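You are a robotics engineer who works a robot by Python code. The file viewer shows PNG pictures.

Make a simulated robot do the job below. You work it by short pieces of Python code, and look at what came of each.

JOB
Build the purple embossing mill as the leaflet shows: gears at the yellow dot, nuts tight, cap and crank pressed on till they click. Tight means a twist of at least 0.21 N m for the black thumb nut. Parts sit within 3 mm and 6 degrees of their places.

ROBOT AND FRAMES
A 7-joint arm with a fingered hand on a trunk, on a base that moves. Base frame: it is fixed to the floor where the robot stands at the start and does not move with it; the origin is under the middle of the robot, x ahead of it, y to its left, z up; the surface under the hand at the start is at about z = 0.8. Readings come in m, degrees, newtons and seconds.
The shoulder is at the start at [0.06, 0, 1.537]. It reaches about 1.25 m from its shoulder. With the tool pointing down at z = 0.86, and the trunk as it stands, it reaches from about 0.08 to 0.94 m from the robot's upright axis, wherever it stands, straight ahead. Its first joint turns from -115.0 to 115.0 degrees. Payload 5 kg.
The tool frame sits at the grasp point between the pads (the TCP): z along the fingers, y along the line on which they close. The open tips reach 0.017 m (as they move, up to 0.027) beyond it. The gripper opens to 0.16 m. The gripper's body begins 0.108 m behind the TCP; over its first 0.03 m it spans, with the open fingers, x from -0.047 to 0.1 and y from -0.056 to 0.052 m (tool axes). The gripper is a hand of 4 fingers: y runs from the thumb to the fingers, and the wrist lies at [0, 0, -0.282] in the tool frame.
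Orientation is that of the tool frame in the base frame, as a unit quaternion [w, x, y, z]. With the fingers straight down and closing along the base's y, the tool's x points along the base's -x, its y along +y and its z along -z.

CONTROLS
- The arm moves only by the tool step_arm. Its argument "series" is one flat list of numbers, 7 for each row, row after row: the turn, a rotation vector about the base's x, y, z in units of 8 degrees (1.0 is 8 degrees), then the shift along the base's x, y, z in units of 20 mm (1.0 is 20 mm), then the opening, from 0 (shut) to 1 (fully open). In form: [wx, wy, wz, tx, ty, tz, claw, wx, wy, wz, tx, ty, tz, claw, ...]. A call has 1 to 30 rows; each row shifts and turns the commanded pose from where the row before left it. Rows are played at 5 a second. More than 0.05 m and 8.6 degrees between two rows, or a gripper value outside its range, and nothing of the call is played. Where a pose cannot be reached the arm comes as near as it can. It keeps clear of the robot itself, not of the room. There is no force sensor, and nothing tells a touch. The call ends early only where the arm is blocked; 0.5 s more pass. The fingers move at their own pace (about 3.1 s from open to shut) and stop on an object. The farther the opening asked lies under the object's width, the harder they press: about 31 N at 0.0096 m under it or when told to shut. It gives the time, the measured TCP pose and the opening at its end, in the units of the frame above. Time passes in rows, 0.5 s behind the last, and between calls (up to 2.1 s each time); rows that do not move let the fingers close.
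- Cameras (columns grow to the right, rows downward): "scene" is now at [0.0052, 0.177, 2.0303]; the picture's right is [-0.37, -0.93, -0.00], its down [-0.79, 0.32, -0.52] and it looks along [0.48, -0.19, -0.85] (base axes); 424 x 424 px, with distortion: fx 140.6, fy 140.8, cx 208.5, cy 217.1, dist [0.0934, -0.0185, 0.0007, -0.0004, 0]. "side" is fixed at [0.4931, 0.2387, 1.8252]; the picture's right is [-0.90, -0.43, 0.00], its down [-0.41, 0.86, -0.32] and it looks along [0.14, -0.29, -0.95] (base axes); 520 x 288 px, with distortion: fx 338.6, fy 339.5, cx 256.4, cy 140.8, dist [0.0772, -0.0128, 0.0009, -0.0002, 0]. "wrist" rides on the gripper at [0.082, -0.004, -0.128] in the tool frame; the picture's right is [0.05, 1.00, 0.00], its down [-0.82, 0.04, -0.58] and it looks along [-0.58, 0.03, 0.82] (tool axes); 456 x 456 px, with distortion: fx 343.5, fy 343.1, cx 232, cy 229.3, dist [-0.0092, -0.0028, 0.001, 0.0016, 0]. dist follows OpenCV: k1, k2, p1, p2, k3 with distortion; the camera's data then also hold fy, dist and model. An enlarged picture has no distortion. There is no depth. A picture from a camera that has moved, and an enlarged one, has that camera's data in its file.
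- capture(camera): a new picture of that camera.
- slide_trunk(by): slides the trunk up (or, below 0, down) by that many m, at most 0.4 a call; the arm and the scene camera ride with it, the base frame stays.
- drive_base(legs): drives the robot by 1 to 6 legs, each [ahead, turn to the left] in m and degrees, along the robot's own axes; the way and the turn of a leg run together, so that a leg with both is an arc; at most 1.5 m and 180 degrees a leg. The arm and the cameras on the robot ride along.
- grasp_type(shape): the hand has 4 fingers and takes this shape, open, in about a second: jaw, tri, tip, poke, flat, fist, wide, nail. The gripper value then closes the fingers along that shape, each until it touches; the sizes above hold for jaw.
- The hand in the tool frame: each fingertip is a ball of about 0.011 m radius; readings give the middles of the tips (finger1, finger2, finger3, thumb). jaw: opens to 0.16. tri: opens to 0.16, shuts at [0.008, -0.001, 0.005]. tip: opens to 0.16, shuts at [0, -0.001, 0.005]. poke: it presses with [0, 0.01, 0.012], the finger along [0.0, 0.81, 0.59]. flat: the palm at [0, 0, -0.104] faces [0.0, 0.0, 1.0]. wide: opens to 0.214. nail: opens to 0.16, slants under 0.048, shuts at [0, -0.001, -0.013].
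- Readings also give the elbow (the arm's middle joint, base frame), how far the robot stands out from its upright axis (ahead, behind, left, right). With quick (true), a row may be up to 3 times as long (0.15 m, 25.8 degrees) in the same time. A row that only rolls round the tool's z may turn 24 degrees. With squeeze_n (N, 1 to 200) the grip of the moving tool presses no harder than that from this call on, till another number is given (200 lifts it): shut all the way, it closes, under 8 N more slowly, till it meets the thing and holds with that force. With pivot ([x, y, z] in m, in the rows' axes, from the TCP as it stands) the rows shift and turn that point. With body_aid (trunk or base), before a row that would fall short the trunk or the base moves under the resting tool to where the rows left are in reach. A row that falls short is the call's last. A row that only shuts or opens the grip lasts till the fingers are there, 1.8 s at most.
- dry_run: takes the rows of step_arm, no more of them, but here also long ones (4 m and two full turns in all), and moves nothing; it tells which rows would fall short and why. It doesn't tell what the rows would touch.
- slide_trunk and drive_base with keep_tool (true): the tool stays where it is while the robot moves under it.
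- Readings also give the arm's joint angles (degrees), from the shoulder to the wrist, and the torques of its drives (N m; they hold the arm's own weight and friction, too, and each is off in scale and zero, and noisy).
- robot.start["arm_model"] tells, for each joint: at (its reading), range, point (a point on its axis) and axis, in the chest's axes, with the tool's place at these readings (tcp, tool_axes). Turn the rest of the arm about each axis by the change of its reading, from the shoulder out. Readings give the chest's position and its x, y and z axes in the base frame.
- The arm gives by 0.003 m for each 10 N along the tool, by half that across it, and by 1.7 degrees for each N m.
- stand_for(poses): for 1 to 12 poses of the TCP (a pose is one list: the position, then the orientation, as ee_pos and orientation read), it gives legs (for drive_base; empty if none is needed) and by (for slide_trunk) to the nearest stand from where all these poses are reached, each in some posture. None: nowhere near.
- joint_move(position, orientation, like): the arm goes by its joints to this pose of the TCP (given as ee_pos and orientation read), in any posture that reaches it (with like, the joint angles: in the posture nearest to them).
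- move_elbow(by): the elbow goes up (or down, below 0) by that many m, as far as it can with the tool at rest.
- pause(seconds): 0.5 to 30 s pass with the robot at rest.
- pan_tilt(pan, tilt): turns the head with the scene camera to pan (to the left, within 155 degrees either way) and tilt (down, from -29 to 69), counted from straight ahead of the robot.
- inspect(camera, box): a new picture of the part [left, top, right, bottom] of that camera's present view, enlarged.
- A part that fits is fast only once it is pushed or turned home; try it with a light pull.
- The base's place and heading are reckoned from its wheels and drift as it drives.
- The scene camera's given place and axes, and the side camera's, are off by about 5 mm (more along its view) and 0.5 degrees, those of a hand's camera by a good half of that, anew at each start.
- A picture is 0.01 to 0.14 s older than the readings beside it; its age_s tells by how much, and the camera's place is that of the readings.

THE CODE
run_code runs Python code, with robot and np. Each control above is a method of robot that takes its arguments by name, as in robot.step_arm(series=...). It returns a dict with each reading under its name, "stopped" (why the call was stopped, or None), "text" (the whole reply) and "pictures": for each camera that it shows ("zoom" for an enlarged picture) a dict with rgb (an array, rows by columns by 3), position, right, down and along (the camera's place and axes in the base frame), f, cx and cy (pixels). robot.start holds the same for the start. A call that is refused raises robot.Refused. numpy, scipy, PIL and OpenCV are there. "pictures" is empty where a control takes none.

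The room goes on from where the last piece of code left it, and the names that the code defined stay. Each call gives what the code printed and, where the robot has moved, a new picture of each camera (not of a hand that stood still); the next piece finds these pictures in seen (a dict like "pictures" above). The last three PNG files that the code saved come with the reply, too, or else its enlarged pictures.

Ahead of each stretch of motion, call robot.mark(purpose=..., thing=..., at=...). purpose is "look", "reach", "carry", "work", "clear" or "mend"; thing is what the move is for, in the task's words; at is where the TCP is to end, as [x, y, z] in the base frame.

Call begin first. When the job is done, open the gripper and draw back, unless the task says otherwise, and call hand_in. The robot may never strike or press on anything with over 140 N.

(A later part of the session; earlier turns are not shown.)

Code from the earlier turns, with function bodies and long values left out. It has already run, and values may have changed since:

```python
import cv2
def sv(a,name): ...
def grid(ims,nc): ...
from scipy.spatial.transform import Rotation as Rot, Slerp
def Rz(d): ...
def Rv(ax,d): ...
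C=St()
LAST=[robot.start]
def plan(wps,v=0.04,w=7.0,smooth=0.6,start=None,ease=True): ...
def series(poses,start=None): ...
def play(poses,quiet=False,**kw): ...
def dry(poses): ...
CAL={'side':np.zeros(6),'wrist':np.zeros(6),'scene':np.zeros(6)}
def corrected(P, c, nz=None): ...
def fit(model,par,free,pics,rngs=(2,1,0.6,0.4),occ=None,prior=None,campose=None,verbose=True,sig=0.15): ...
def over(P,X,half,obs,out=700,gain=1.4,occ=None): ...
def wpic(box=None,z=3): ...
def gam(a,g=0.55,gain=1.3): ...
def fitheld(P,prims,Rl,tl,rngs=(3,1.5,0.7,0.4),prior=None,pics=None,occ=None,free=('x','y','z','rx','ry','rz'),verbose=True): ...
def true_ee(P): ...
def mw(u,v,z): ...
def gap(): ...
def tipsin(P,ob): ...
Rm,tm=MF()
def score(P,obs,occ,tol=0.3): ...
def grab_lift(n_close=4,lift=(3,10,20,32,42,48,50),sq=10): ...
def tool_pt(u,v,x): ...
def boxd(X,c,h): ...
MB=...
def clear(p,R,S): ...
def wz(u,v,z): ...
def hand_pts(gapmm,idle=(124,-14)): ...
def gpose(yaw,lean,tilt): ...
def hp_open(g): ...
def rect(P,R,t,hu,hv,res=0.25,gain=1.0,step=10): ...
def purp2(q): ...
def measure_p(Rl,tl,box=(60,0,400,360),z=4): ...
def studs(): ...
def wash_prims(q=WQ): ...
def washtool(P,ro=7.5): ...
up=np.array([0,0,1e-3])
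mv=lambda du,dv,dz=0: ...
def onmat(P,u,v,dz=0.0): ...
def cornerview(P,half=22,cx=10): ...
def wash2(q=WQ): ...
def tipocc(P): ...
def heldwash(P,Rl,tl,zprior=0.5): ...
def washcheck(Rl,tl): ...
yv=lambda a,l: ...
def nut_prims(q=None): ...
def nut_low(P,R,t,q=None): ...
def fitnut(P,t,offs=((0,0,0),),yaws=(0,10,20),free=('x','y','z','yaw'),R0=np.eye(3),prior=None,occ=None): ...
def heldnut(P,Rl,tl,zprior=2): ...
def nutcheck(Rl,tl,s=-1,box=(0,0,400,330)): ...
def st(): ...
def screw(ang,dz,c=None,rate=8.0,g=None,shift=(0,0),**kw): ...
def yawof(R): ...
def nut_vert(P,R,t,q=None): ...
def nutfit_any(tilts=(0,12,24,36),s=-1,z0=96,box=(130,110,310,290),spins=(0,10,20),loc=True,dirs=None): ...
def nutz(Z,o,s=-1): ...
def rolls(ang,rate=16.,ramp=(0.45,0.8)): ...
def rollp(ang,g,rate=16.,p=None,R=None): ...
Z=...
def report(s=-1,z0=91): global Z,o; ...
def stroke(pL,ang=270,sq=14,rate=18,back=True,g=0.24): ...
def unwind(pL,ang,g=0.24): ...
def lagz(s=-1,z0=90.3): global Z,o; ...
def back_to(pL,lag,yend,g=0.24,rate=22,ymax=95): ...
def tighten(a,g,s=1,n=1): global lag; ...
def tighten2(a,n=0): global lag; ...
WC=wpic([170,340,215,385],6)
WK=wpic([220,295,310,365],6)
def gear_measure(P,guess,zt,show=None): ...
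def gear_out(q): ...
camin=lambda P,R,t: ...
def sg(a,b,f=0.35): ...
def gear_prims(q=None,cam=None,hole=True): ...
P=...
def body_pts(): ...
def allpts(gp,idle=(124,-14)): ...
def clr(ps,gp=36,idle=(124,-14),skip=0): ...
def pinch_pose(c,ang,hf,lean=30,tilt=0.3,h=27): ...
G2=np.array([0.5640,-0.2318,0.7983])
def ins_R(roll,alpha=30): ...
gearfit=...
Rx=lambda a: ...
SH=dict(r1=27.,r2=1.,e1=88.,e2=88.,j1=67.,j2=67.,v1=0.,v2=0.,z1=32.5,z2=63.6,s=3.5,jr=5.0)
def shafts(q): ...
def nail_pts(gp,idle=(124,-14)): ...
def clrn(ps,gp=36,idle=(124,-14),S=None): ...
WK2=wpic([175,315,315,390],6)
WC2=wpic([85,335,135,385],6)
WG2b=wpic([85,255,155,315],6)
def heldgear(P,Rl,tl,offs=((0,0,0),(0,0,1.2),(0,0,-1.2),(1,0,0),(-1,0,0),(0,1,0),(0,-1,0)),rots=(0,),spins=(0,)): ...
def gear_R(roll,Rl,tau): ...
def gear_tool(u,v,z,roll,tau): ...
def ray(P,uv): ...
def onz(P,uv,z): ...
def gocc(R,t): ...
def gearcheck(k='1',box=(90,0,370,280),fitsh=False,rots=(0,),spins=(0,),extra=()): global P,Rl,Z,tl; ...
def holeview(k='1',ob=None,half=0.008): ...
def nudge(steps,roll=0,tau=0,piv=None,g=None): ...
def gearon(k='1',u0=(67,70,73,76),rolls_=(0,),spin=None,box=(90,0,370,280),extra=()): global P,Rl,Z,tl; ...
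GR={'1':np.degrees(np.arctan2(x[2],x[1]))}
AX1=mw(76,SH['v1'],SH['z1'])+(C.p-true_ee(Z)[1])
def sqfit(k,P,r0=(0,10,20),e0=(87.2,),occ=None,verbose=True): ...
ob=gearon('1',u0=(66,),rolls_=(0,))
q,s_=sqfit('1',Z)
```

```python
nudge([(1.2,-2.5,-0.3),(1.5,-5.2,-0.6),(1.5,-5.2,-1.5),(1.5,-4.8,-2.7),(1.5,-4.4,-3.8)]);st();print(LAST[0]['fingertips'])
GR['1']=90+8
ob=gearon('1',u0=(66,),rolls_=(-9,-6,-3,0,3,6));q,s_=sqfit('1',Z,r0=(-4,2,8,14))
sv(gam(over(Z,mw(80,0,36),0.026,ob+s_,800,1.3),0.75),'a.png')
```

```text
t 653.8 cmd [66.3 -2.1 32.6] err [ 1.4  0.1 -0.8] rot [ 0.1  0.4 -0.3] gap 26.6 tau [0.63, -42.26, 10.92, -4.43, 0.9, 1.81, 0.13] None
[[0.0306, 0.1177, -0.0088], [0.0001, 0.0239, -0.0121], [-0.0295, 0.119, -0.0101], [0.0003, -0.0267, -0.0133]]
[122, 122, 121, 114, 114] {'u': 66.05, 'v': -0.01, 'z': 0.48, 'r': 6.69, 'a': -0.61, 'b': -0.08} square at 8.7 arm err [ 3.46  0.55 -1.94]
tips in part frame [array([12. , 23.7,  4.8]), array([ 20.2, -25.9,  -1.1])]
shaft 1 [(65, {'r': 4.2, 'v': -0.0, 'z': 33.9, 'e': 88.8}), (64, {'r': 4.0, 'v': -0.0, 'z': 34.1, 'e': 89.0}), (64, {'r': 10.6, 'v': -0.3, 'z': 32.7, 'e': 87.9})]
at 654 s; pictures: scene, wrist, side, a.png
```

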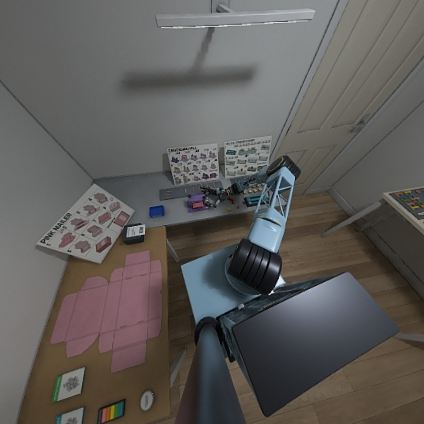

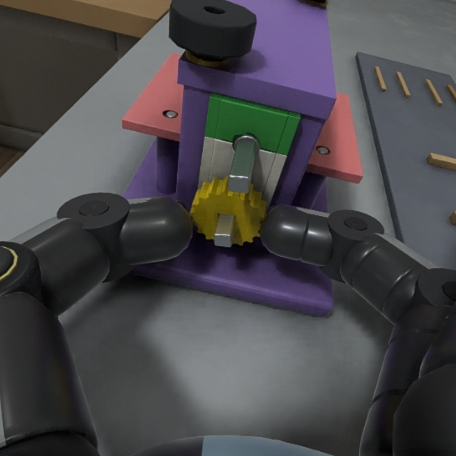

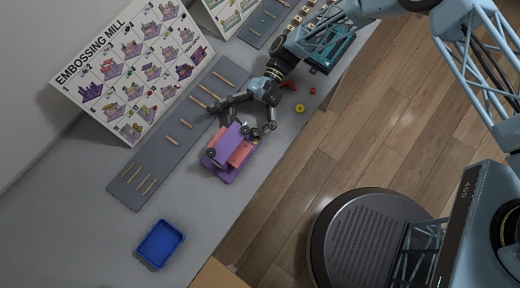

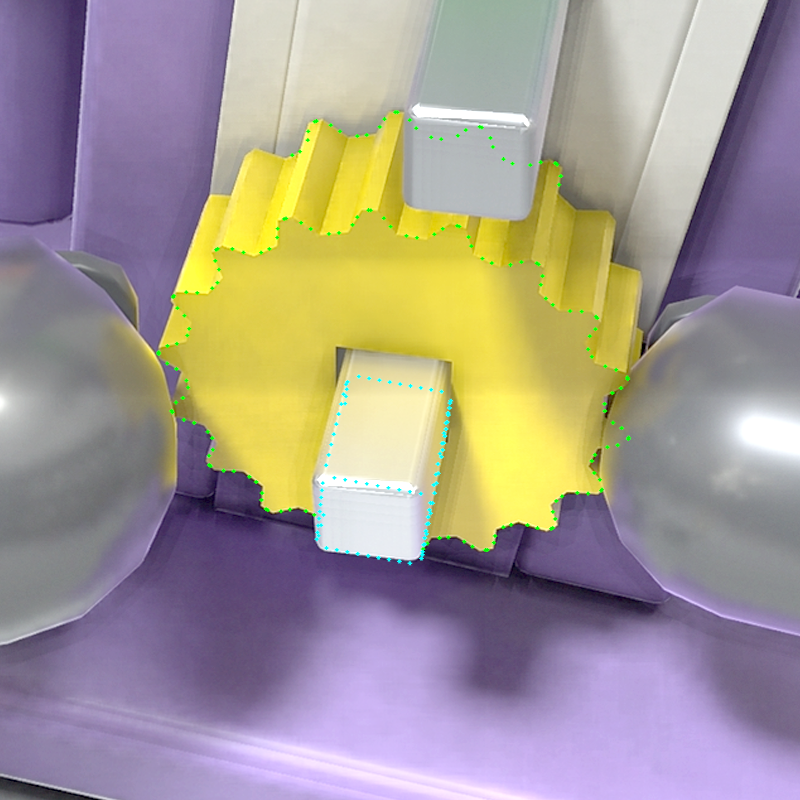

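```python
nudge([(0,0.1,-1.4),(0,0.2,-2.8)]);st()
GR['1']=90
ob=gearon('1',u0=(66,),rolls_=(-6,-3,0,3,6));q,s_=sqfit('1',Z,r0=(-4,0,4,8))
sv(gam(over(Z,mw(80,0,36),0.026,ob+s_,800,1.3),0.75),'a.png')
```

```text
t 654.5 cmd [66.3 -1.9 29.8] err [ 2.2 -0.3 -2.3] rot [ 0.1  0.4 -0.3] gap 26.6 tau [0.8, -43.04, 10.07, -4.61, 0.99, 1.74, 0.11] None
[123, 123, 123, 117, 56] {'u': 66.08, 'v': 0.04, 'z': 0.76, 'r': 4.01, 'a': -0.77, 'b': 0.01} square at 4.0 arm err [ 3.7   0.56 -1.62]
tips in part frame [array([12.3, 23.9,  2.3]), array([ 20.4, -25.7,  -3.7])]
shaft 1 [(63, {'r': 10.4, 'v': -0.5, 'z': 32.7, 'e': 87.9}), (61, {'r': 3.8, 'v': -0.3, 'z': 34.1, 'e': 89.1}), (59, {'r': 9.9, 'v': -0.5, 'z': 33.1, 'e': 88.2})]
at 654 s; pictures: scene, wrist, side, a.png
```

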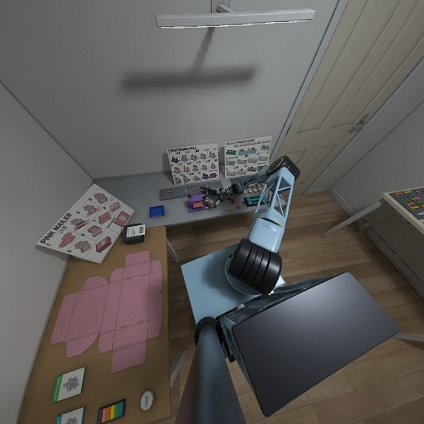

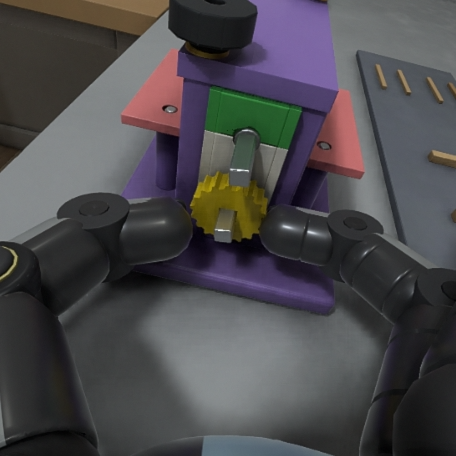

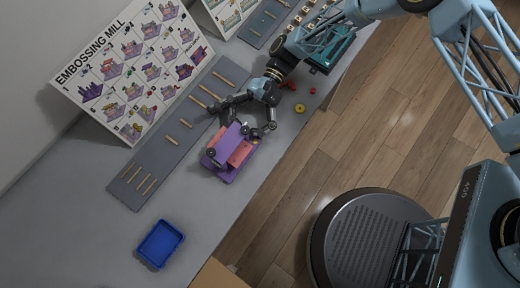

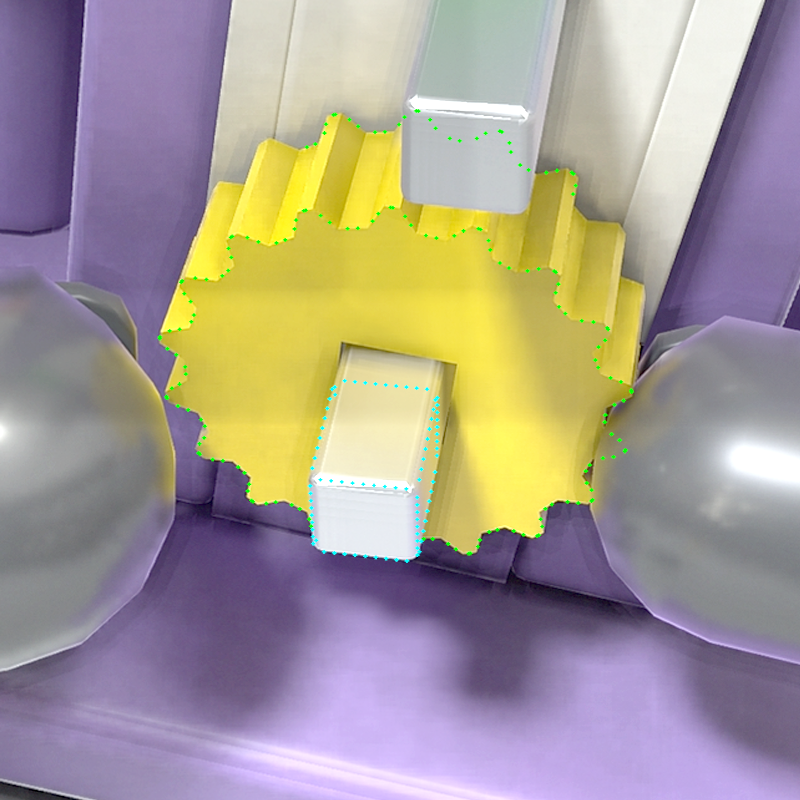

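```python
nudge([(-0.4,-1.0,0),(-0.4,-1.1,-1.5),(-0.4,-1.2,-3.0)]);st()
GR['1']=90-5
ob=gearon('1',u0=(66,),rolls_=(-6,-3,0,3,6));q,s_=sqfit('1',Z,r0=(-4,0,4,8))
sv(gam(over(Z,mw(80,0,36),0.026,ob+s_,800,1.3),0.75),'a.png')
```

```text
t 655.5 cmd [65.9 -3.1 26.8] err [ 2.7  1.8 -1.8] rot [ 0.2  0.4 -0.4] gap 27.9 tau [0.75, -41.83, 9.8, -3.27, 0.49, 1.72, 0.13] None
[127, 120, 120, 56, 51] {'u': 65.89, 'v': -0.1, 'z': 0.69, 'r': -0.38, 'a': -0.78, 'b': -0.09} square at 0.6 arm err [ 3.46  0.57 -1.7 ]
tips in part frame [array([11.5, 23.9, -0.2]), array([ 19.9, -26.9,  -6.7])]
shaft 1 [(64, {'r': 7.5, 'v': -0.7, 'z': 33.4, 'e': 88.5}), (64, {'r': 5.1, 'v': -0.6, 'z': 33.5, 'e': 88.5}), (64, {'r': 5.6, 'v': -0.6, 'z': 33.5, 'e': 88.5})]
at 656 s; pictures: scene, wrist, side, a.png
```

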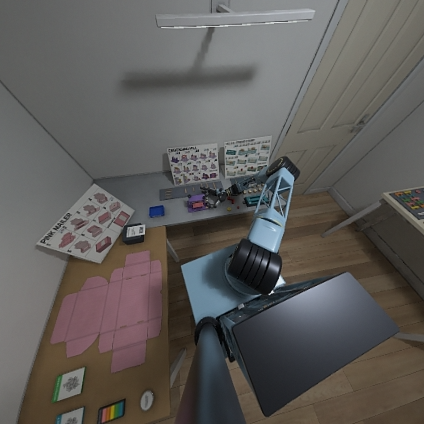

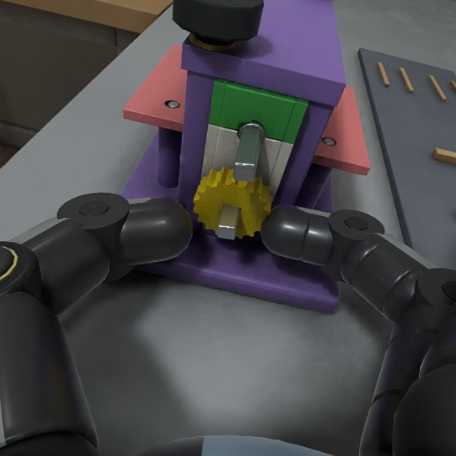

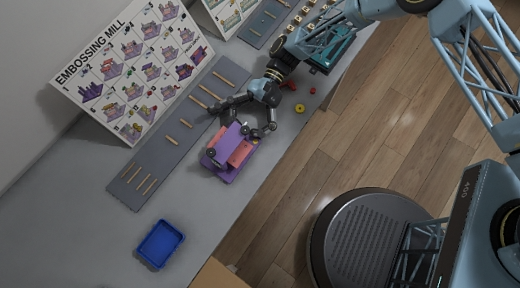

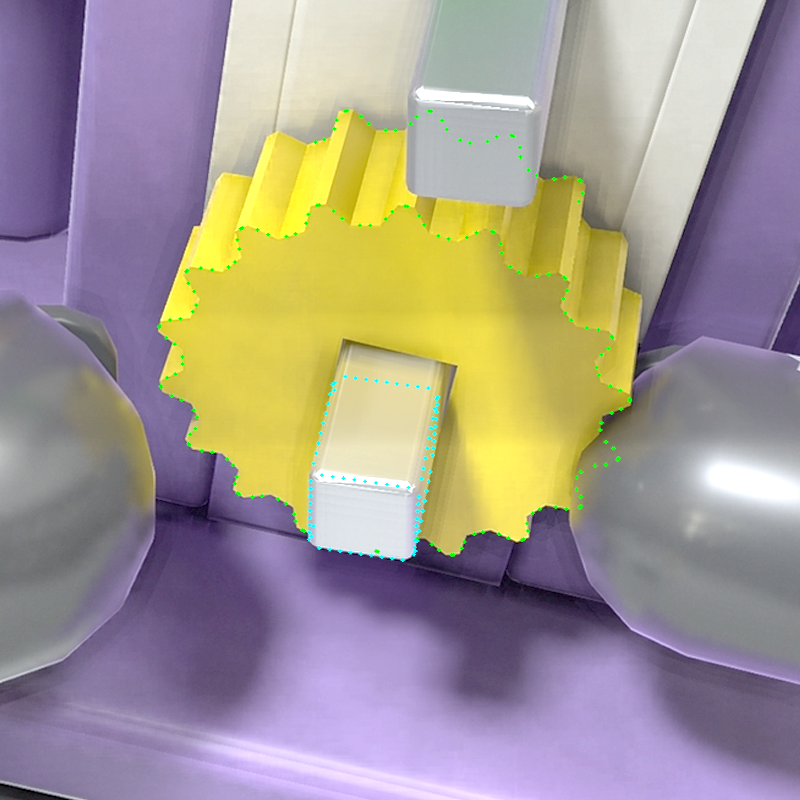

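```python
eR,ee=true_ee(Z);tips=np.array(LAST[0]['fingertips']);w=ee+eR@tips[2];print(np.round(Rm.T@(w-tm)*1000,1),'above table',round((w[2]-0.7983)*1000,1))
nudge([(-0.3,-0.7,-1.2),(-0.3,-1.0,-2.6)]);st()
GR['1']=90-4
ob=gearon('1',u0=(66,),rolls_=(-4,-2,0,2,4));q,s_=sqfit('1',Z,r0=(-4,0,4,8))
sv(gam(over(Z,mw(80,0,36),0.026,ob+s_,800,1.3),0.75),'a.png')
```

```text
[ 68.7 120.   13.9] above table 27.6
t 656.3 cmd [65.6 -4.1 24.2] err [ 2.4  1.2 -1.1] rot [ 0.2  0.  -0.3] gap 27.9 tau [0.29, -39.75, 8.32, -2.35, 0.1, 1.65, 0.42] None
[121, 121, 121, 120, 66] {'u': 65.84, 'v': -0.11, 'z': 0.63, 'r': -0.52, 'a': -0.79, 'b': -0.13} square at -0.5 arm err [ 4.01  1.43 -0.68]
tips in part frame [array([11.6, 23.8, -2.3]), array([ 20.2, -27.1,  -8.5])]
shaft 1 [(68, {'r': 5.4, 'v': -0.7, 'z': 33.9, 'e': 88.9}), (68, {'r': 5.4, 'v': -0.7, 'z': 34.1, 'e': 89.0}), (67, {'r': 3.8, 'v': -0.6, 'z': 33.8, 'e': 88.8})]
at 656 s; pictures: scene, wrist, side, a.png
```

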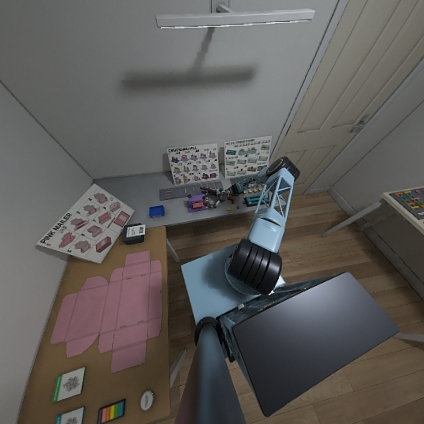

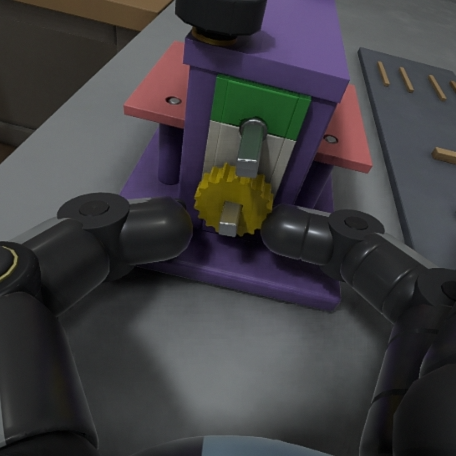

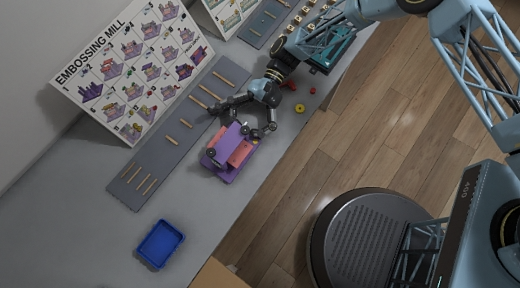

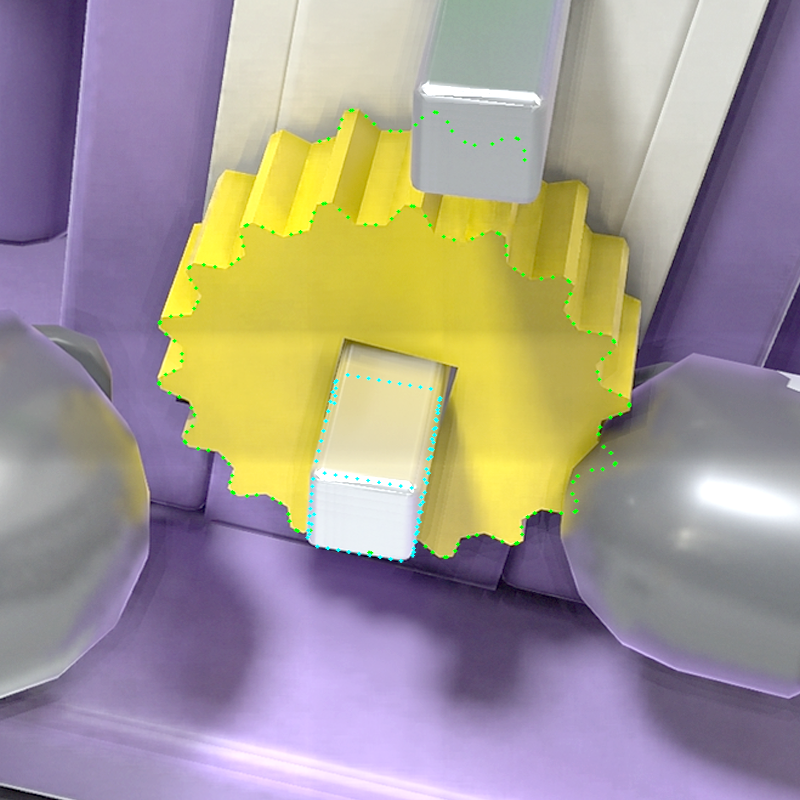

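```python
for Pp in (WK,WC,WK2,WC2,WG2b):Pp.p,Pp.R=corrected(Pp,CAL['wrist'])
c=np.array([0.637,-0.295,0.8073])
sv(np.hstack([rect(WK2,Rm,c,45,50,0.125,1.2,10),rect(WK,Rm,c,45,50,0.125,1.2,10)]),'a.png');print(np.round(Rm.T@(c-tm)*1000,1))
sv(gam(cv2.resize(WK2.rgb,None,fx=1.5,fy=1.5,interpolation=cv2.INTER_CUBIC),0.7),'b.png')
sv(gam(cv2.resize(WC2.rgb,None,fx=1.5,fy=1.5,interpolation=cv2.INTER_CUBIC),0.7),'c.png')
```

```text
[301.4 -12.6  -4.8]
at 656 s; pictures: a.png, b.png, c.png
```

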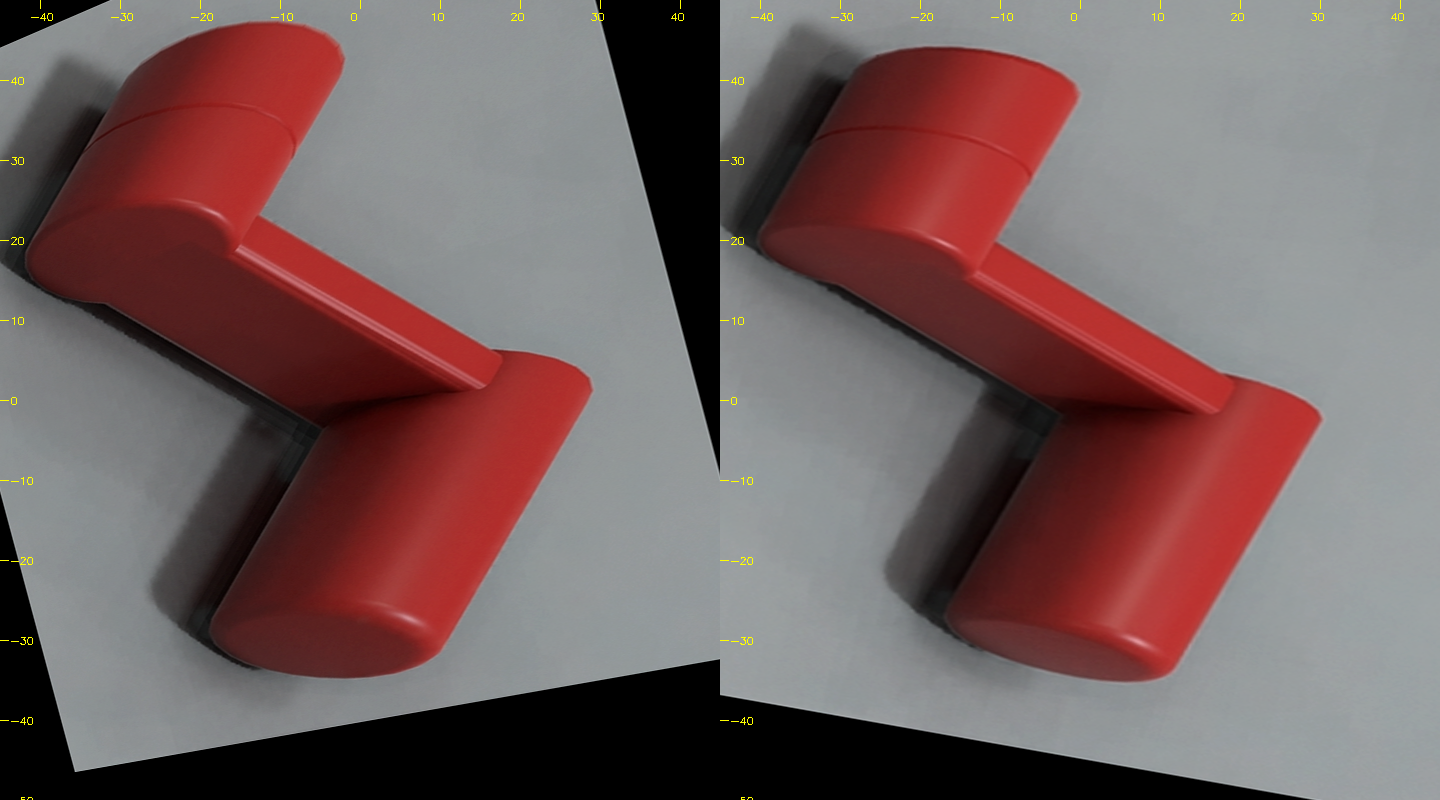

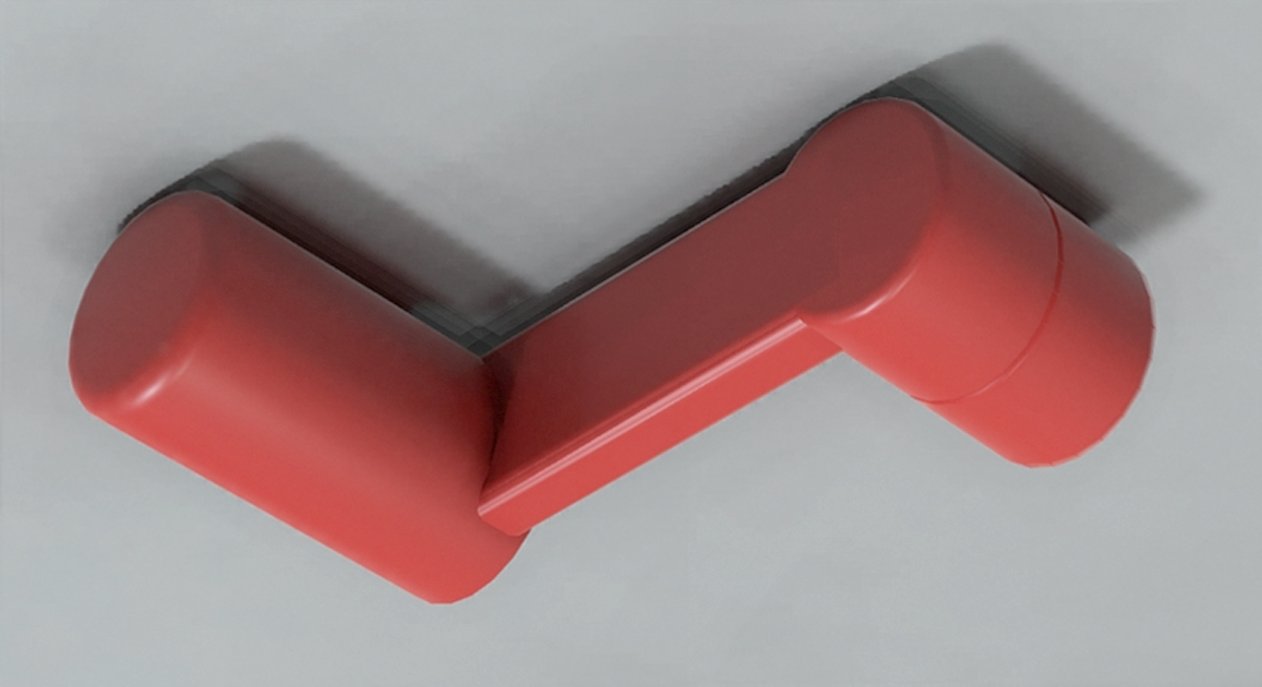

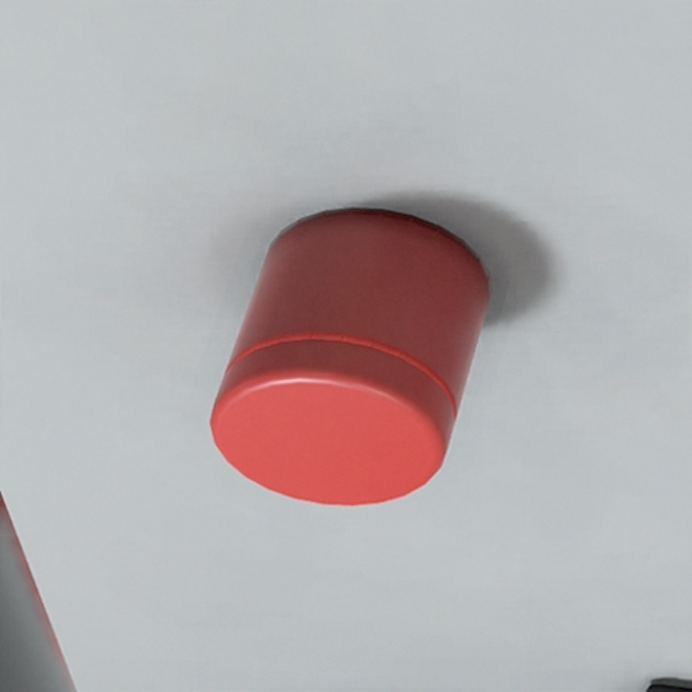

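```python
KQ=dict(rh=9.5,Lh=25.,ls=11.5,ta=5.,wa=6.7,D=42.,rk=9.5,Lk=37.)
def crank_prims(q=None):
    q=q or KQ;x0=q['Lh']-q['ta']
    return [('cyl',(q['Lh']/2,0,0),0,q['rh'],q['Lh']/2),('circ',(q['ls'],0,0),0,q['rh']),('box',(q['Lh']-q['ta']/2,q['D']/2,0),(q['ta']/2,q['D']/2,q['wa'])),('cyl',(x0+q['Lk']/2,q['D'],0),0,q['rk'],q['Lk']/2)]
ax=Rm@np.array([-0.51,-0.86,0]);ya=np.degrees(np.arctan2(ax[1],ax[0]));t0=mw(286.4,28.4,0)
print(ya,Rm.T@Rz(ya)[:,1])
KF={}
for nm,Pp in(('a',WK2),('b',WK)):
    best=[]
    for dx in(-1.5,0,1.5):
      for dy in(-1.5,0,1.5):
        q=dict(KQ);q.update(x=t0[0]*1000+dx,y=t0[1]*1000+dy,yaw=ya,z=798.3+0.5)
        m=lambda q:[(Rz(q['yaw']),np.array([q['x'],q['y'],q['z']+q['rh']])/1000,crank_prims(q))]
        q=fit(m,q,['x','y','yaw','rh','Lh','ls','ta','wa','D','rk','Lk'],[Pp],rngs=(2,1.2,0.7,0.4),verbose=False);best.append((score(Pp,m(q),[]),q))
    best.sort(key=lambda a:-a[0]);q=best[0][1];KF[nm]=(q,m(q));print([round(b[0]) for b in best[:4]],{k:round(float(v),2) for k,v in q.items()})
CQ=dict(r=9.,h=15.,hs=11.5)
def cap_prims(q=None):
    q=q or CQ;return [('cyl',(0,0,q['h']/2),2,q['r'],q['h']/2),('circ',(0,0,q['hs']),2,q['r'])]
CF={}
for nm,Pp in(('a',WC2),('b',WC)):
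    best=[]
    for dx in(-2,0,2):
      for dy in(-4,-2,0,2):
        q=dict(CQ);q.update(x=552+dx,y=-307+dy)
        m=lambda q:[(np.eye(3),np.array([q['x'],q['y'],798.8])/1000,cap_prims(q))]
        q=fit(m,q,['x','y','r','h','hs'],[Pp],rngs=(2,1.2,0.7,0.4),verbose=False);best.append((score(Pp,m(q),[]),q))
    best.sort(key=lambda a:-a[0]);q=best[0][1];CF[nm]=(q,m(q));print([round(b[0]) for b in best[:4]],{k:round(float(v),2) for k,v in q.items()})
sv(grid([over(WK2,c,0.048,KF['a'][1],600,1.3),over(WK,c,0.048,KF['b'][1],600,1.3),over(WC2,CF['a'][1][0][1]+up*8,0.018,CF['a'][1],600,1.3),over(WC,CF['b'][1][0][1]+up*8,0.018,CF['b'][1],600,1.3)],2),'a.png')
```

```text
139.57869611442806 [ 0.86012901 -0.51007651 -0.00020131]
[110, 110, 109, 108] {'rh': 8.99, 'Lh': 24.36, 'ls': 11.55, 'ta': 5.13, 'wa': 6.51, 'D': 44.83, 'rk': 8.98, 'Lk': 34.51, 'x': 678.47, 'y': -284.17, 'yaw': 140.11, 'z': 798.8}
[108, 108, 107, 107] {'rh': 8.98, 'Lh': 24.64, 'ls': 11.27, 'ta': 4.98, 'wa': 6.72, 'D': 43.57, 'rk': 9.94, 'Lk': 34.75, 'x': 678.26, 'y': -286.39, 'yaw': 139.76, 'z': 798.8}
[69, 69, 61, 61] {'r': 8.83, 'h': 14.58, 'hs': 14.57, 'x': 551.57, 'y': -307.68}
[61, 61, 61, 60] {'r': 8.91, 'h': 14.55, 'hs': 11.87, 'x': 550.55, 'y': -309.61}
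at 656 s; pictures: a.png
```

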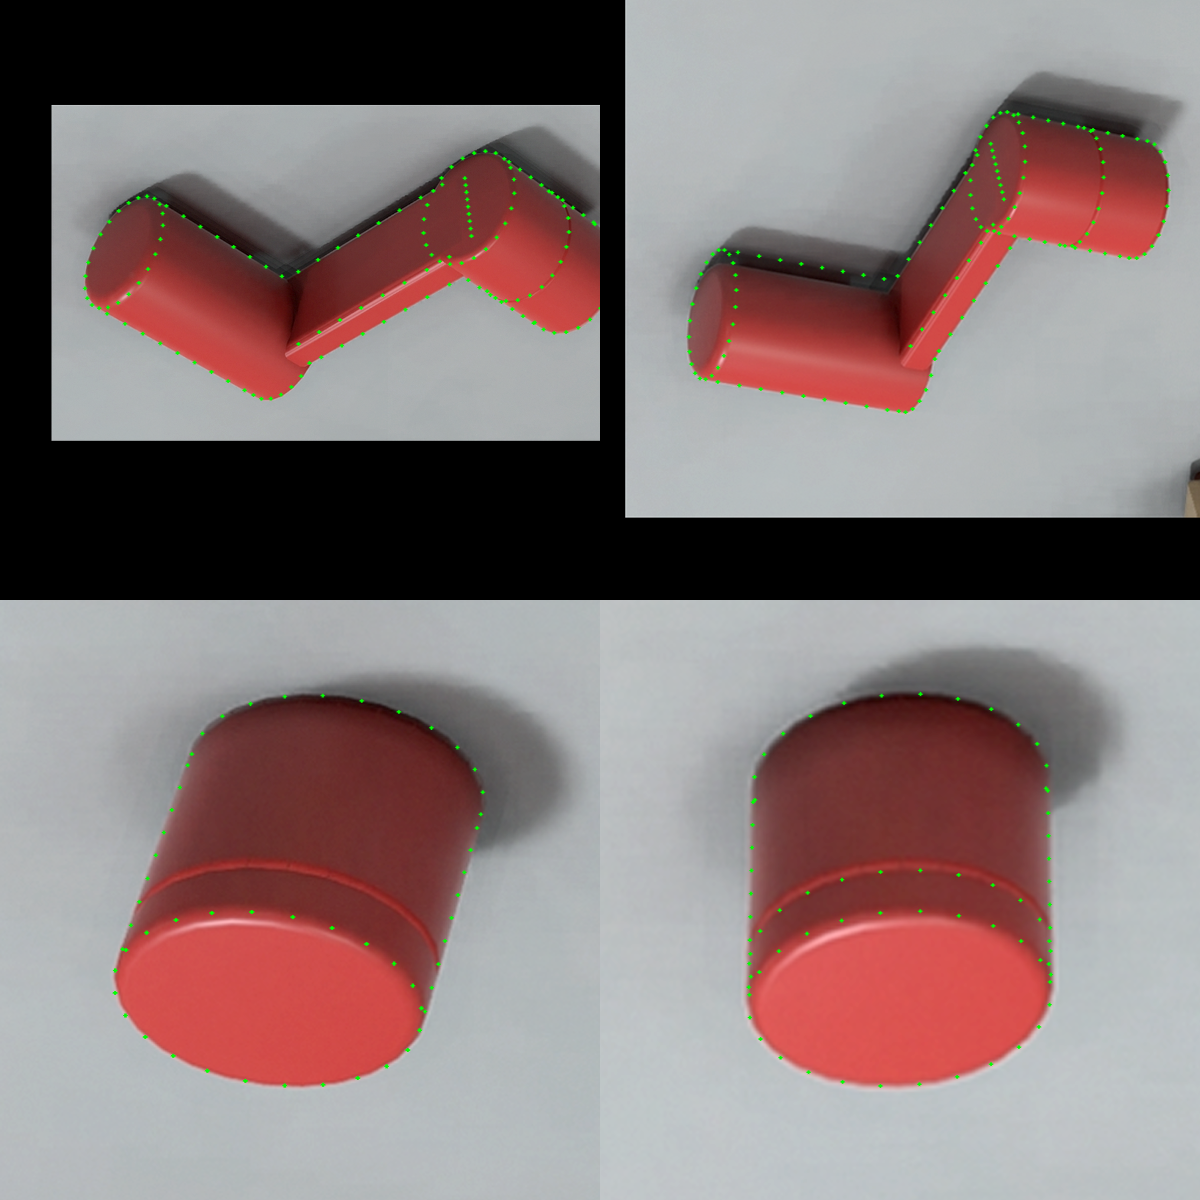

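```python
KQ.update(rh=9.0,Lh=24.7,ls=11.5,ta=5.0,wa=6.7,D=44.9,rk=9.0,Lk=34.8);CQ.update(r=8.95,h=14.8,hs=11.5)
GEAR1=[ob[0][0].copy(),ob[0][1].copy()]
MB.append(((71,0,31.7),(5,14,14)))
robot.mark(purpose='clear',thing='first yellow gear',at=[float(x) for x in C.p+mv(30,3,12)])
Rg=gpose(-84,0,0);pg=G2+[0,0.001,0.002];p0,R0=C.p.copy(),C.R.copy()
ps0=[(p0+mv(0.3,1.5,0),R0,0.26),(p0+mv(1.5,2.5,1),R0,0.26),(p0+mv(7,3,5),R0,0.26)]
Rh=Slerp([0,1],Rot.from_matrix([R0,Rg]))
ps=plan([(p0+mv(34,0,18),Rh(0.1).as_matrix(),0.26,0.016),(mw(175,-48,56),Rh(0.6).as_matrix(),0.26),(pg+up*48+mv(-6,4),Rg,0.26),(pg+up*26,Rg,0.26,0.012)],v=0.025,w=7.5,start=ps0[-1])
clrn(ps0+ps,41);dry(ps0+ps)
play(ps0,quiet=True);print(gap());assert gap()>34
robot.mark(purpose='reach',thing='second yellow gear',at=[float(x) for x in pg])
play(ps,quiet=True);st()
W166=wpic([160,130,300,270],5)
ob=gearfit(W166,Rz(82.7),G2,offs=[(a,b,0) for a in(-2,0,2) for b in(-2,0,2,4)],prior={'z':2.0});tipsin(W166,[(Rz(6),ob[0][1])])
sv(over(W166,ob[0][1]+up*8,0.028,ob,700,1.3),'a.png')
```

```text
mill [0, 1, 6, 8, 15, 20, 26, 37, 49, 60, 62, 61, 62, 68, 77, 84, 87, 88, 88]
table [15, 16, 20, 25, 32, 38, 43, 48, 53, 58, 61, 61, 58, 56, 52, 45, 36, 30, 30]
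19 rows: every row is in reach
40.3
t 660.9 cmd [250.4 -95.4  14.2] err [ 1.6  1.2 -0.3] rot [ 0.2 -0.2 -0.4] gap 40.3 tau [-0.2, -37.83, -0.65, -5.08, 0.23, -0.1, 0.18] None
[182, 182, 182, 179, 56, 45] [ 0.5642 -0.2306  0.7988] yaw 82.72
tips in part frame [array([29.9, -2.9, 37.8]), array([-34.4,  -2. ,  39.5])]
at 661 s; pictures: scene, wrist, side, a.png
```

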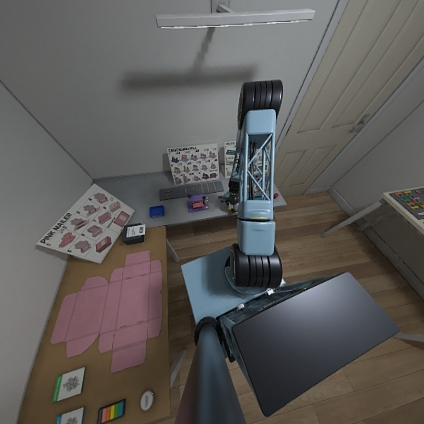

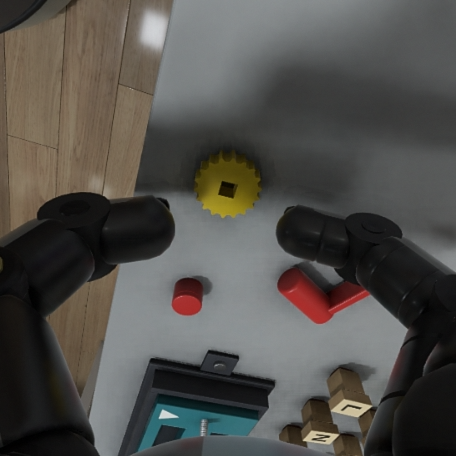

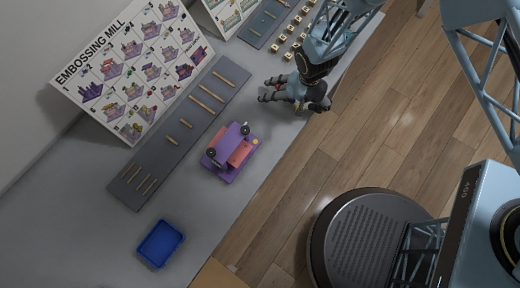

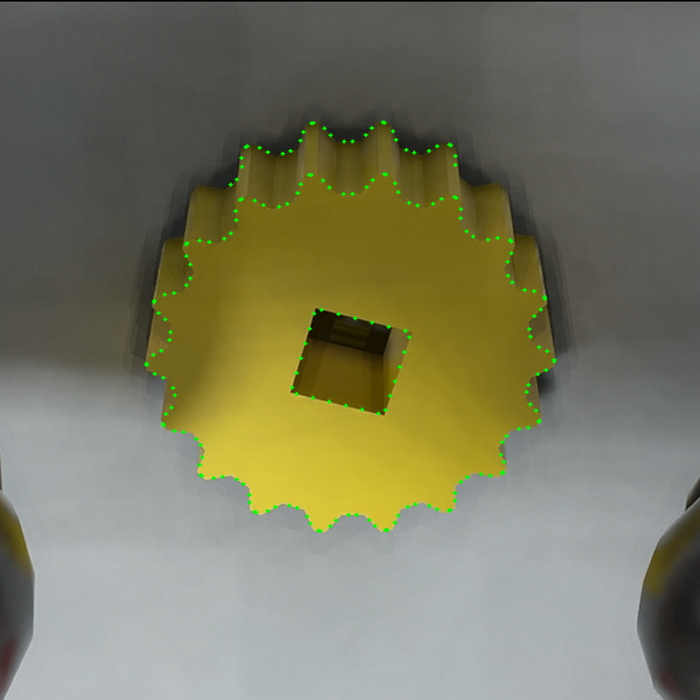

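```python
WC3=wpic([160,268,215,323],6)
eR,ee=true_ee(W166)
pg=ob[0][1]+(C.p-ee)-Rg@[0,-0.0003,0.0]-up*1.5
print(np.round((pg-C.p)*1000,1))
play(plan([(pg+up*9,Rg,0.255),(pg,Rg,0.25,0.004)],v=0.008),quiet=True);st()
W167=wpic([160,150,300,270],5)
ob=gearfit(W167,ob[0][0],ob[0][1],offs=[(0,b,0) for b in(-1.5,0,1.5)],prior={'z':2.0});tipsin(W167,[(Rz(6),ob[0][1])])
eR,ee=true_ee(W167);Rl=eR.T@ob[0][0];tl=eR.T@(ob[0][1]-ee)*1000;print(tl)
if abs(tl[0])<1.3 and tl[2]<0.3:
    robot.mark(purpose='carry',thing='second yellow gear',at=[float(x) for x in mw(68,0,63)])
    grab_lift(n_close=3,lift=(2,8,17,26,32),sq=9)
    W168=wpic([160,160,300,280],5)
    Rl,tl,ob=heldgear(W168,Rl,tl);tipsin(W168,ob)
    sv(over(W168,ob[0][1]+up*8,0.028,ob,700,1.5),'a.png')
```

```text
[  0.7   2.7 -27.7]
t 662.6 cmd [247.7 -95.2 -13.6] err [1.6 0.1 0.4] rot [ 0.2 -0.2 -0.4] gap 40.0 tau [0.29, -35.8, -0.23, -4.32, -0.03, -0.09, 0.16] None
[181, 181, 41] [ 0.5642 -0.2299  0.7974] yaw 82.87
tips in part frame [array([30.5, -0.1, 10.8]), array([-33.5,  -0. ,  12.6])]
[-0.09348832  0.06558887 -0.72160968]
t 664.8 stop None pos [0.5629, -0.2284, 0.8285] err mm [-1.8 -0.3 -2.1] rot err [ 0.17 -0.15 -0.41] grip 0.0242
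 tips [[0.0296, 0.1006, 0.002], [-0.0006, 0.0217, -0.0112], [-0.0295, 0.1004, 0.002], [0.0007, -0.0268, -0.0137]] 
 q [22.1, 52.4, -2.8, 116.5, 12.6, 11.2, -41.8] tau [-0.06, -36.71, -1.32, -6.07, 0.12, 0.09, 0.33] chest z 1.2838
[148, 148, 148, 148, 147, 105] gear in tool [ 0.17 -1.01 -0.25] axis in tool [-0.004 -0.024 -1.   ] pinch angle -76.7
tips in part frame [array([  4.6, -22.5,  10.4]), array([-5.3, 24.9, 14.1])]
at 665 s; pictures: scene, wrist, side, a.png
```

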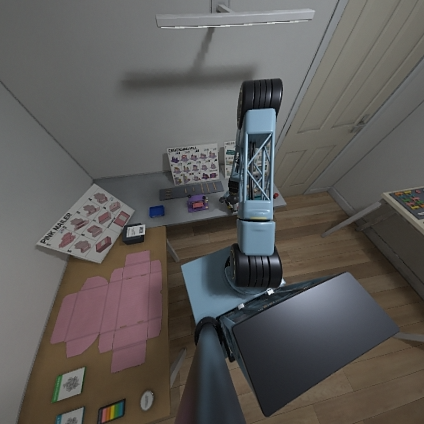

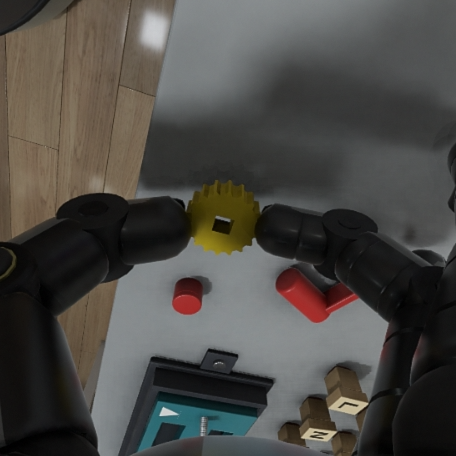

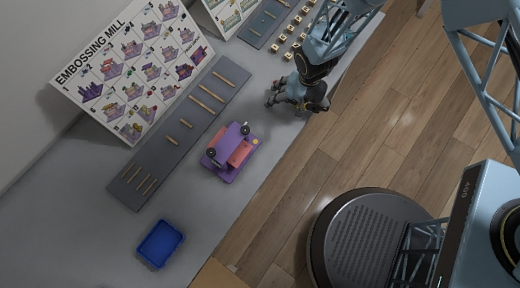

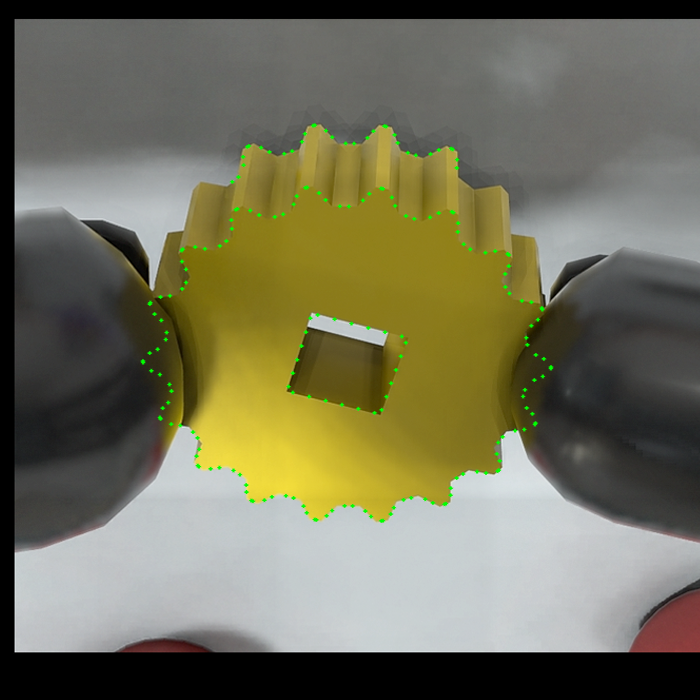

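```python
SH['r2']=9.5
pE,RE=gear_tool(110,-0.7,65.3,9.5,4.5);print(np.round(Rm.T@RE,2))
Rh=Slerp([0,1],Rot.from_matrix([C.R,RE]))
ps=plan([(mw(200,-60,62),Rh(0.4).as_matrix(),0),(mw(130,-8,68),Rh(0.92).as_matrix(),0),(pE,RE,0,0.012)],v=0.025,w=7)
dry(ps);m=clrn(ps,24,(95,4))
tests=[(*gear_tool(u,0,63,9.5,4.5),0) for u in(88,78,66)];clrn(tests,24,(95,4));print(robot.dry_run(series=series([ps[6],ps[-1]]+tests))['text'][:100]);print('wrist',Rm.T@(pE-RE[:,2]*0.282-tm)*1000)
if m>15:
    play(ps,quiet=True);st()
    G1occ=gocc(*GEAR1)
    ob=gearcheck('2',extra=G1occ)
    Zs=wpic([180,100,290,200],6);Zs.p,Zs.R=P.p.copy(),P.R.copy()
    q=fit(shafts,SH,['r2','v2','z2','e2'],[Zs],rngs=(0.8,0.5,0.3),occ=gocc(*ob[0][:2])+G1occ,prior={'e2':0.3})
    sv(gam(over(Zs,mw(80,0,63),0.02,shafts(q)[1:],700,1.3),0.75),'b.png')
```

```text
[[-0.08 -0.02 -1.  ]
 [-0.39  0.92  0.01]
 [ 0.92  0.39 -0.09]]
16 rows: every row is in reach
mill [87, 78, 70, 62, 57, 56, 56, 58, 61, 61, 55, 47, 38, 30, 27, 26]
table [21, 29, 38, 47, 56, 63, 65, 68, 70, 72, 72, 58, 46, 37, 32, 31]
mill [10, 5, 0]
table [29, 29, 29]
every row is in reach
fingertips at the last pose, as now bent (base frame): [[0.772, -0.074, 0.939]
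wrist [390.70304095  -2.48289337  89.51287173]
t 668.5 cmd [109.7   0.3  65.5] err [ 1.8 -0.9 -1.8] rot [ 0.2  0.3 -0.4] gap 22.3 tau [1.46, -41.06, 12.68, -1.93, 1.34, 1.56, 0.1] None
locate scores [484, 478, 456] TCP-read [-0.07 -0.73 -0.5 ] rot [-0.07 -0.18 -0.1 ]
[27, 22, 22, 21, 21] gear in tool [ 1.37 -1.82  0.26] axis in tool [ 0.06   0.022 -0.998] pinch angle -74.7
mouth u 111.95  dv -2.56  dz 0.75 | outer dv -2.77 dz 2.25 | axis [ 0.989 -0.021  0.15 ] roll diff -2.2 arm err [ 2.55 -0.86 -2.3 ]
r2=9.81(0.68) v2=0.52(0.03) z2=62.83(0.05) e2=88.05(0.30)
  wrist n=58 med=0.04mm
at 668 s; pictures: scene, wrist, side, a.png, b.png
```

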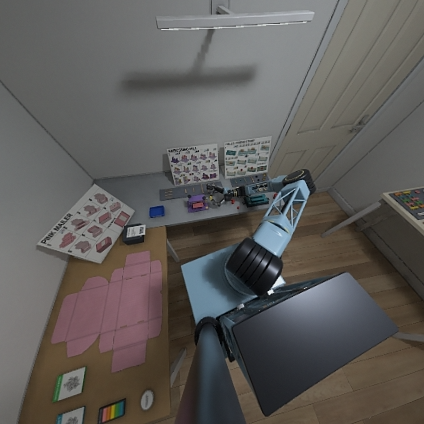

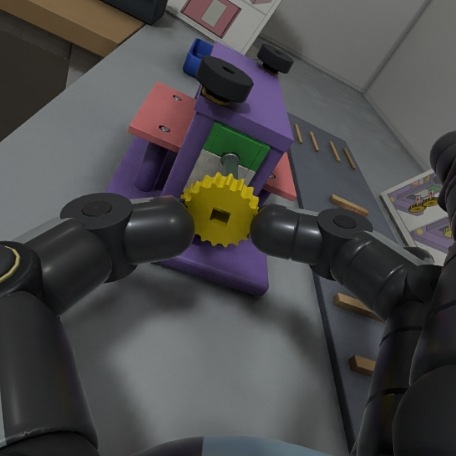

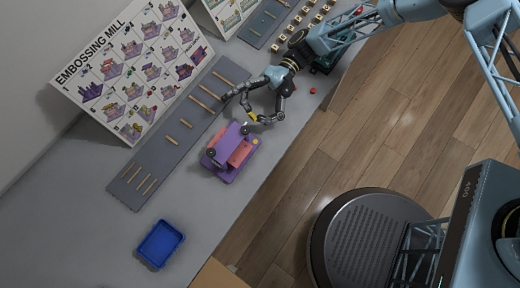

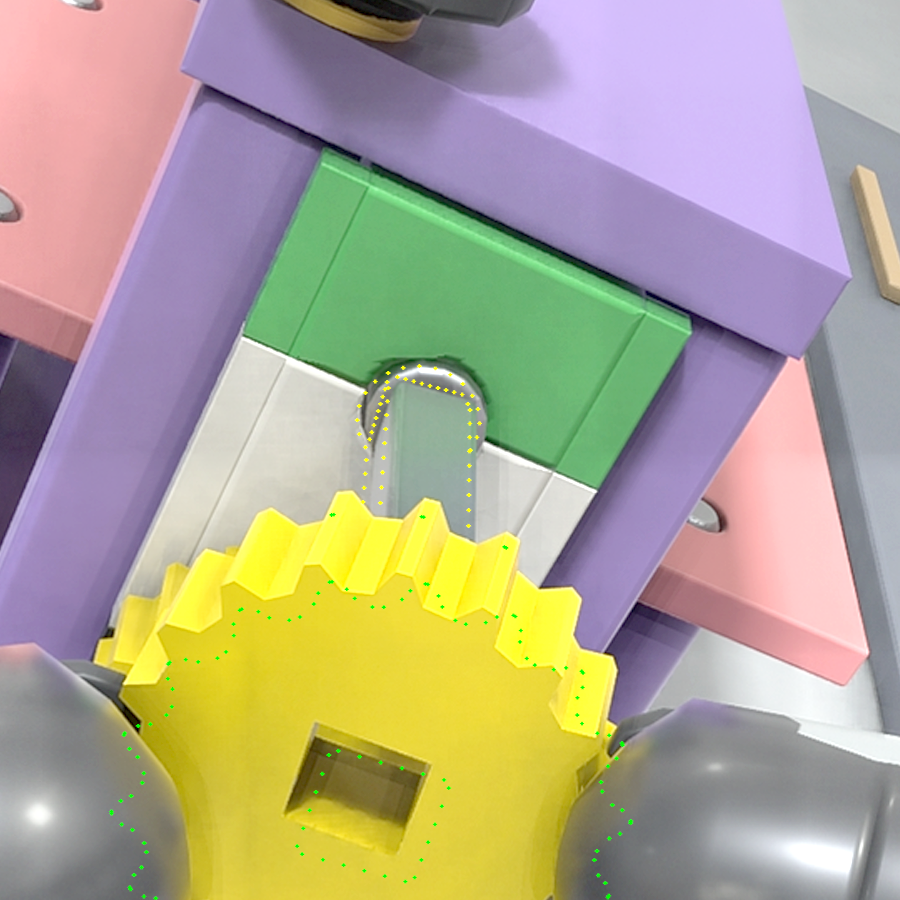

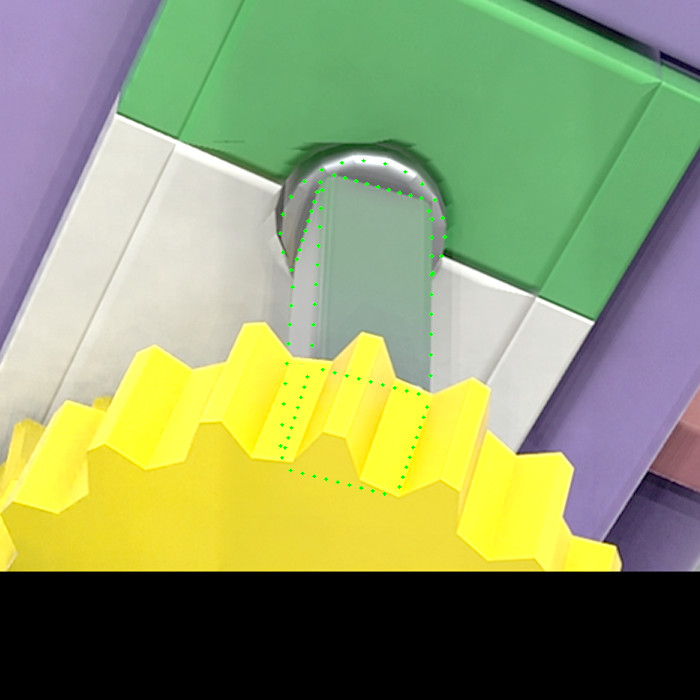

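```python
SH.update(r2=9.8,v2=0.5,z2=62.85)
print(LAST[0]['fingertips'])
eR,ee=true_ee(W168);R00,t00=eR.T@Rz(82.7)@np.eye(3),np.array([0.17,-1.01,-0.25])
Rl0=heldgear(W168,R00,t00,offs=((0,0,0),))[0]
best=[]
for dz in(1.5,3,4.5):
  for a in(0,-6,-12,6):
    for b in(-5,0,5):
        R0=Rv([1,0,0],a)@Rv([0,1,0],b)@Rl0;t0=t00+Rl0@[0,0,10]-R0@[0,0,10]+[0,0,dz]
        eR,ee=true_ee(Z);pr=gear_prims(cam=camin(Z,eR@R0,ee+eR@t0/1000))
        R_,t_,o=fitheld(Z,pr,R0,t0,rngs=(1.5,0.8,0.4),prior={'z':3,'rx':8,'ry':8,'rz':8},verbose=False,occ=tipocc(Z));best.append((score(Z,o,tipocc(Z)),R_,t_,o))
best.sort(key=lambda a:-a[0]);print([round(b[0]) for b in best[:8]]);Rl,tl=best[0][1:3]
ob=gearcheck('2',extra=G1occ);tipsin(Z,ob)
sv(gam(over(Z,ob[0][1]+ob[0][0][:,2]*0.008,0.027,ob,800,1.2),0.7),'b.png')
```

```text
[[0.0297, 0.0937, 0.0045], [-0.0004, 0.0201, -0.0112], [-0.0297, 0.0951, 0.0037], [0.0005, -0.0262, -0.0121]]
[148] gear in tool [ 0.17 -1.01 -0.26] axis in tool [-0.004 -0.024 -1.   ] pinch angle -76.7
[148, 146, 145, 144, 141, 141, 141, 141]
locate scores [479, 471, 455] TCP-read [-0.03 -0.67 -0.53] rot [-0.06 -0.2  -0.09]
[140, 140, 140, 140, 140] gear in tool [ 1.32 -1.03  4.19] axis in tool [-0.011 -0.166 -0.986] pinch angle -75.3
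mouth u 107.96  dv -2.41  dz 0.79 | outer dv -4.08 dz 0.89 | axis [ 0.986 -0.167  0.01 ] roll diff -1.6 arm err [ 2.49 -0.83 -2.33]
tips in part frame [array([  4.5, -23. ,  11.7]), array([-6.2, 21.2, 20.2])]
at 668 s; pictures: a.png, b.png
```

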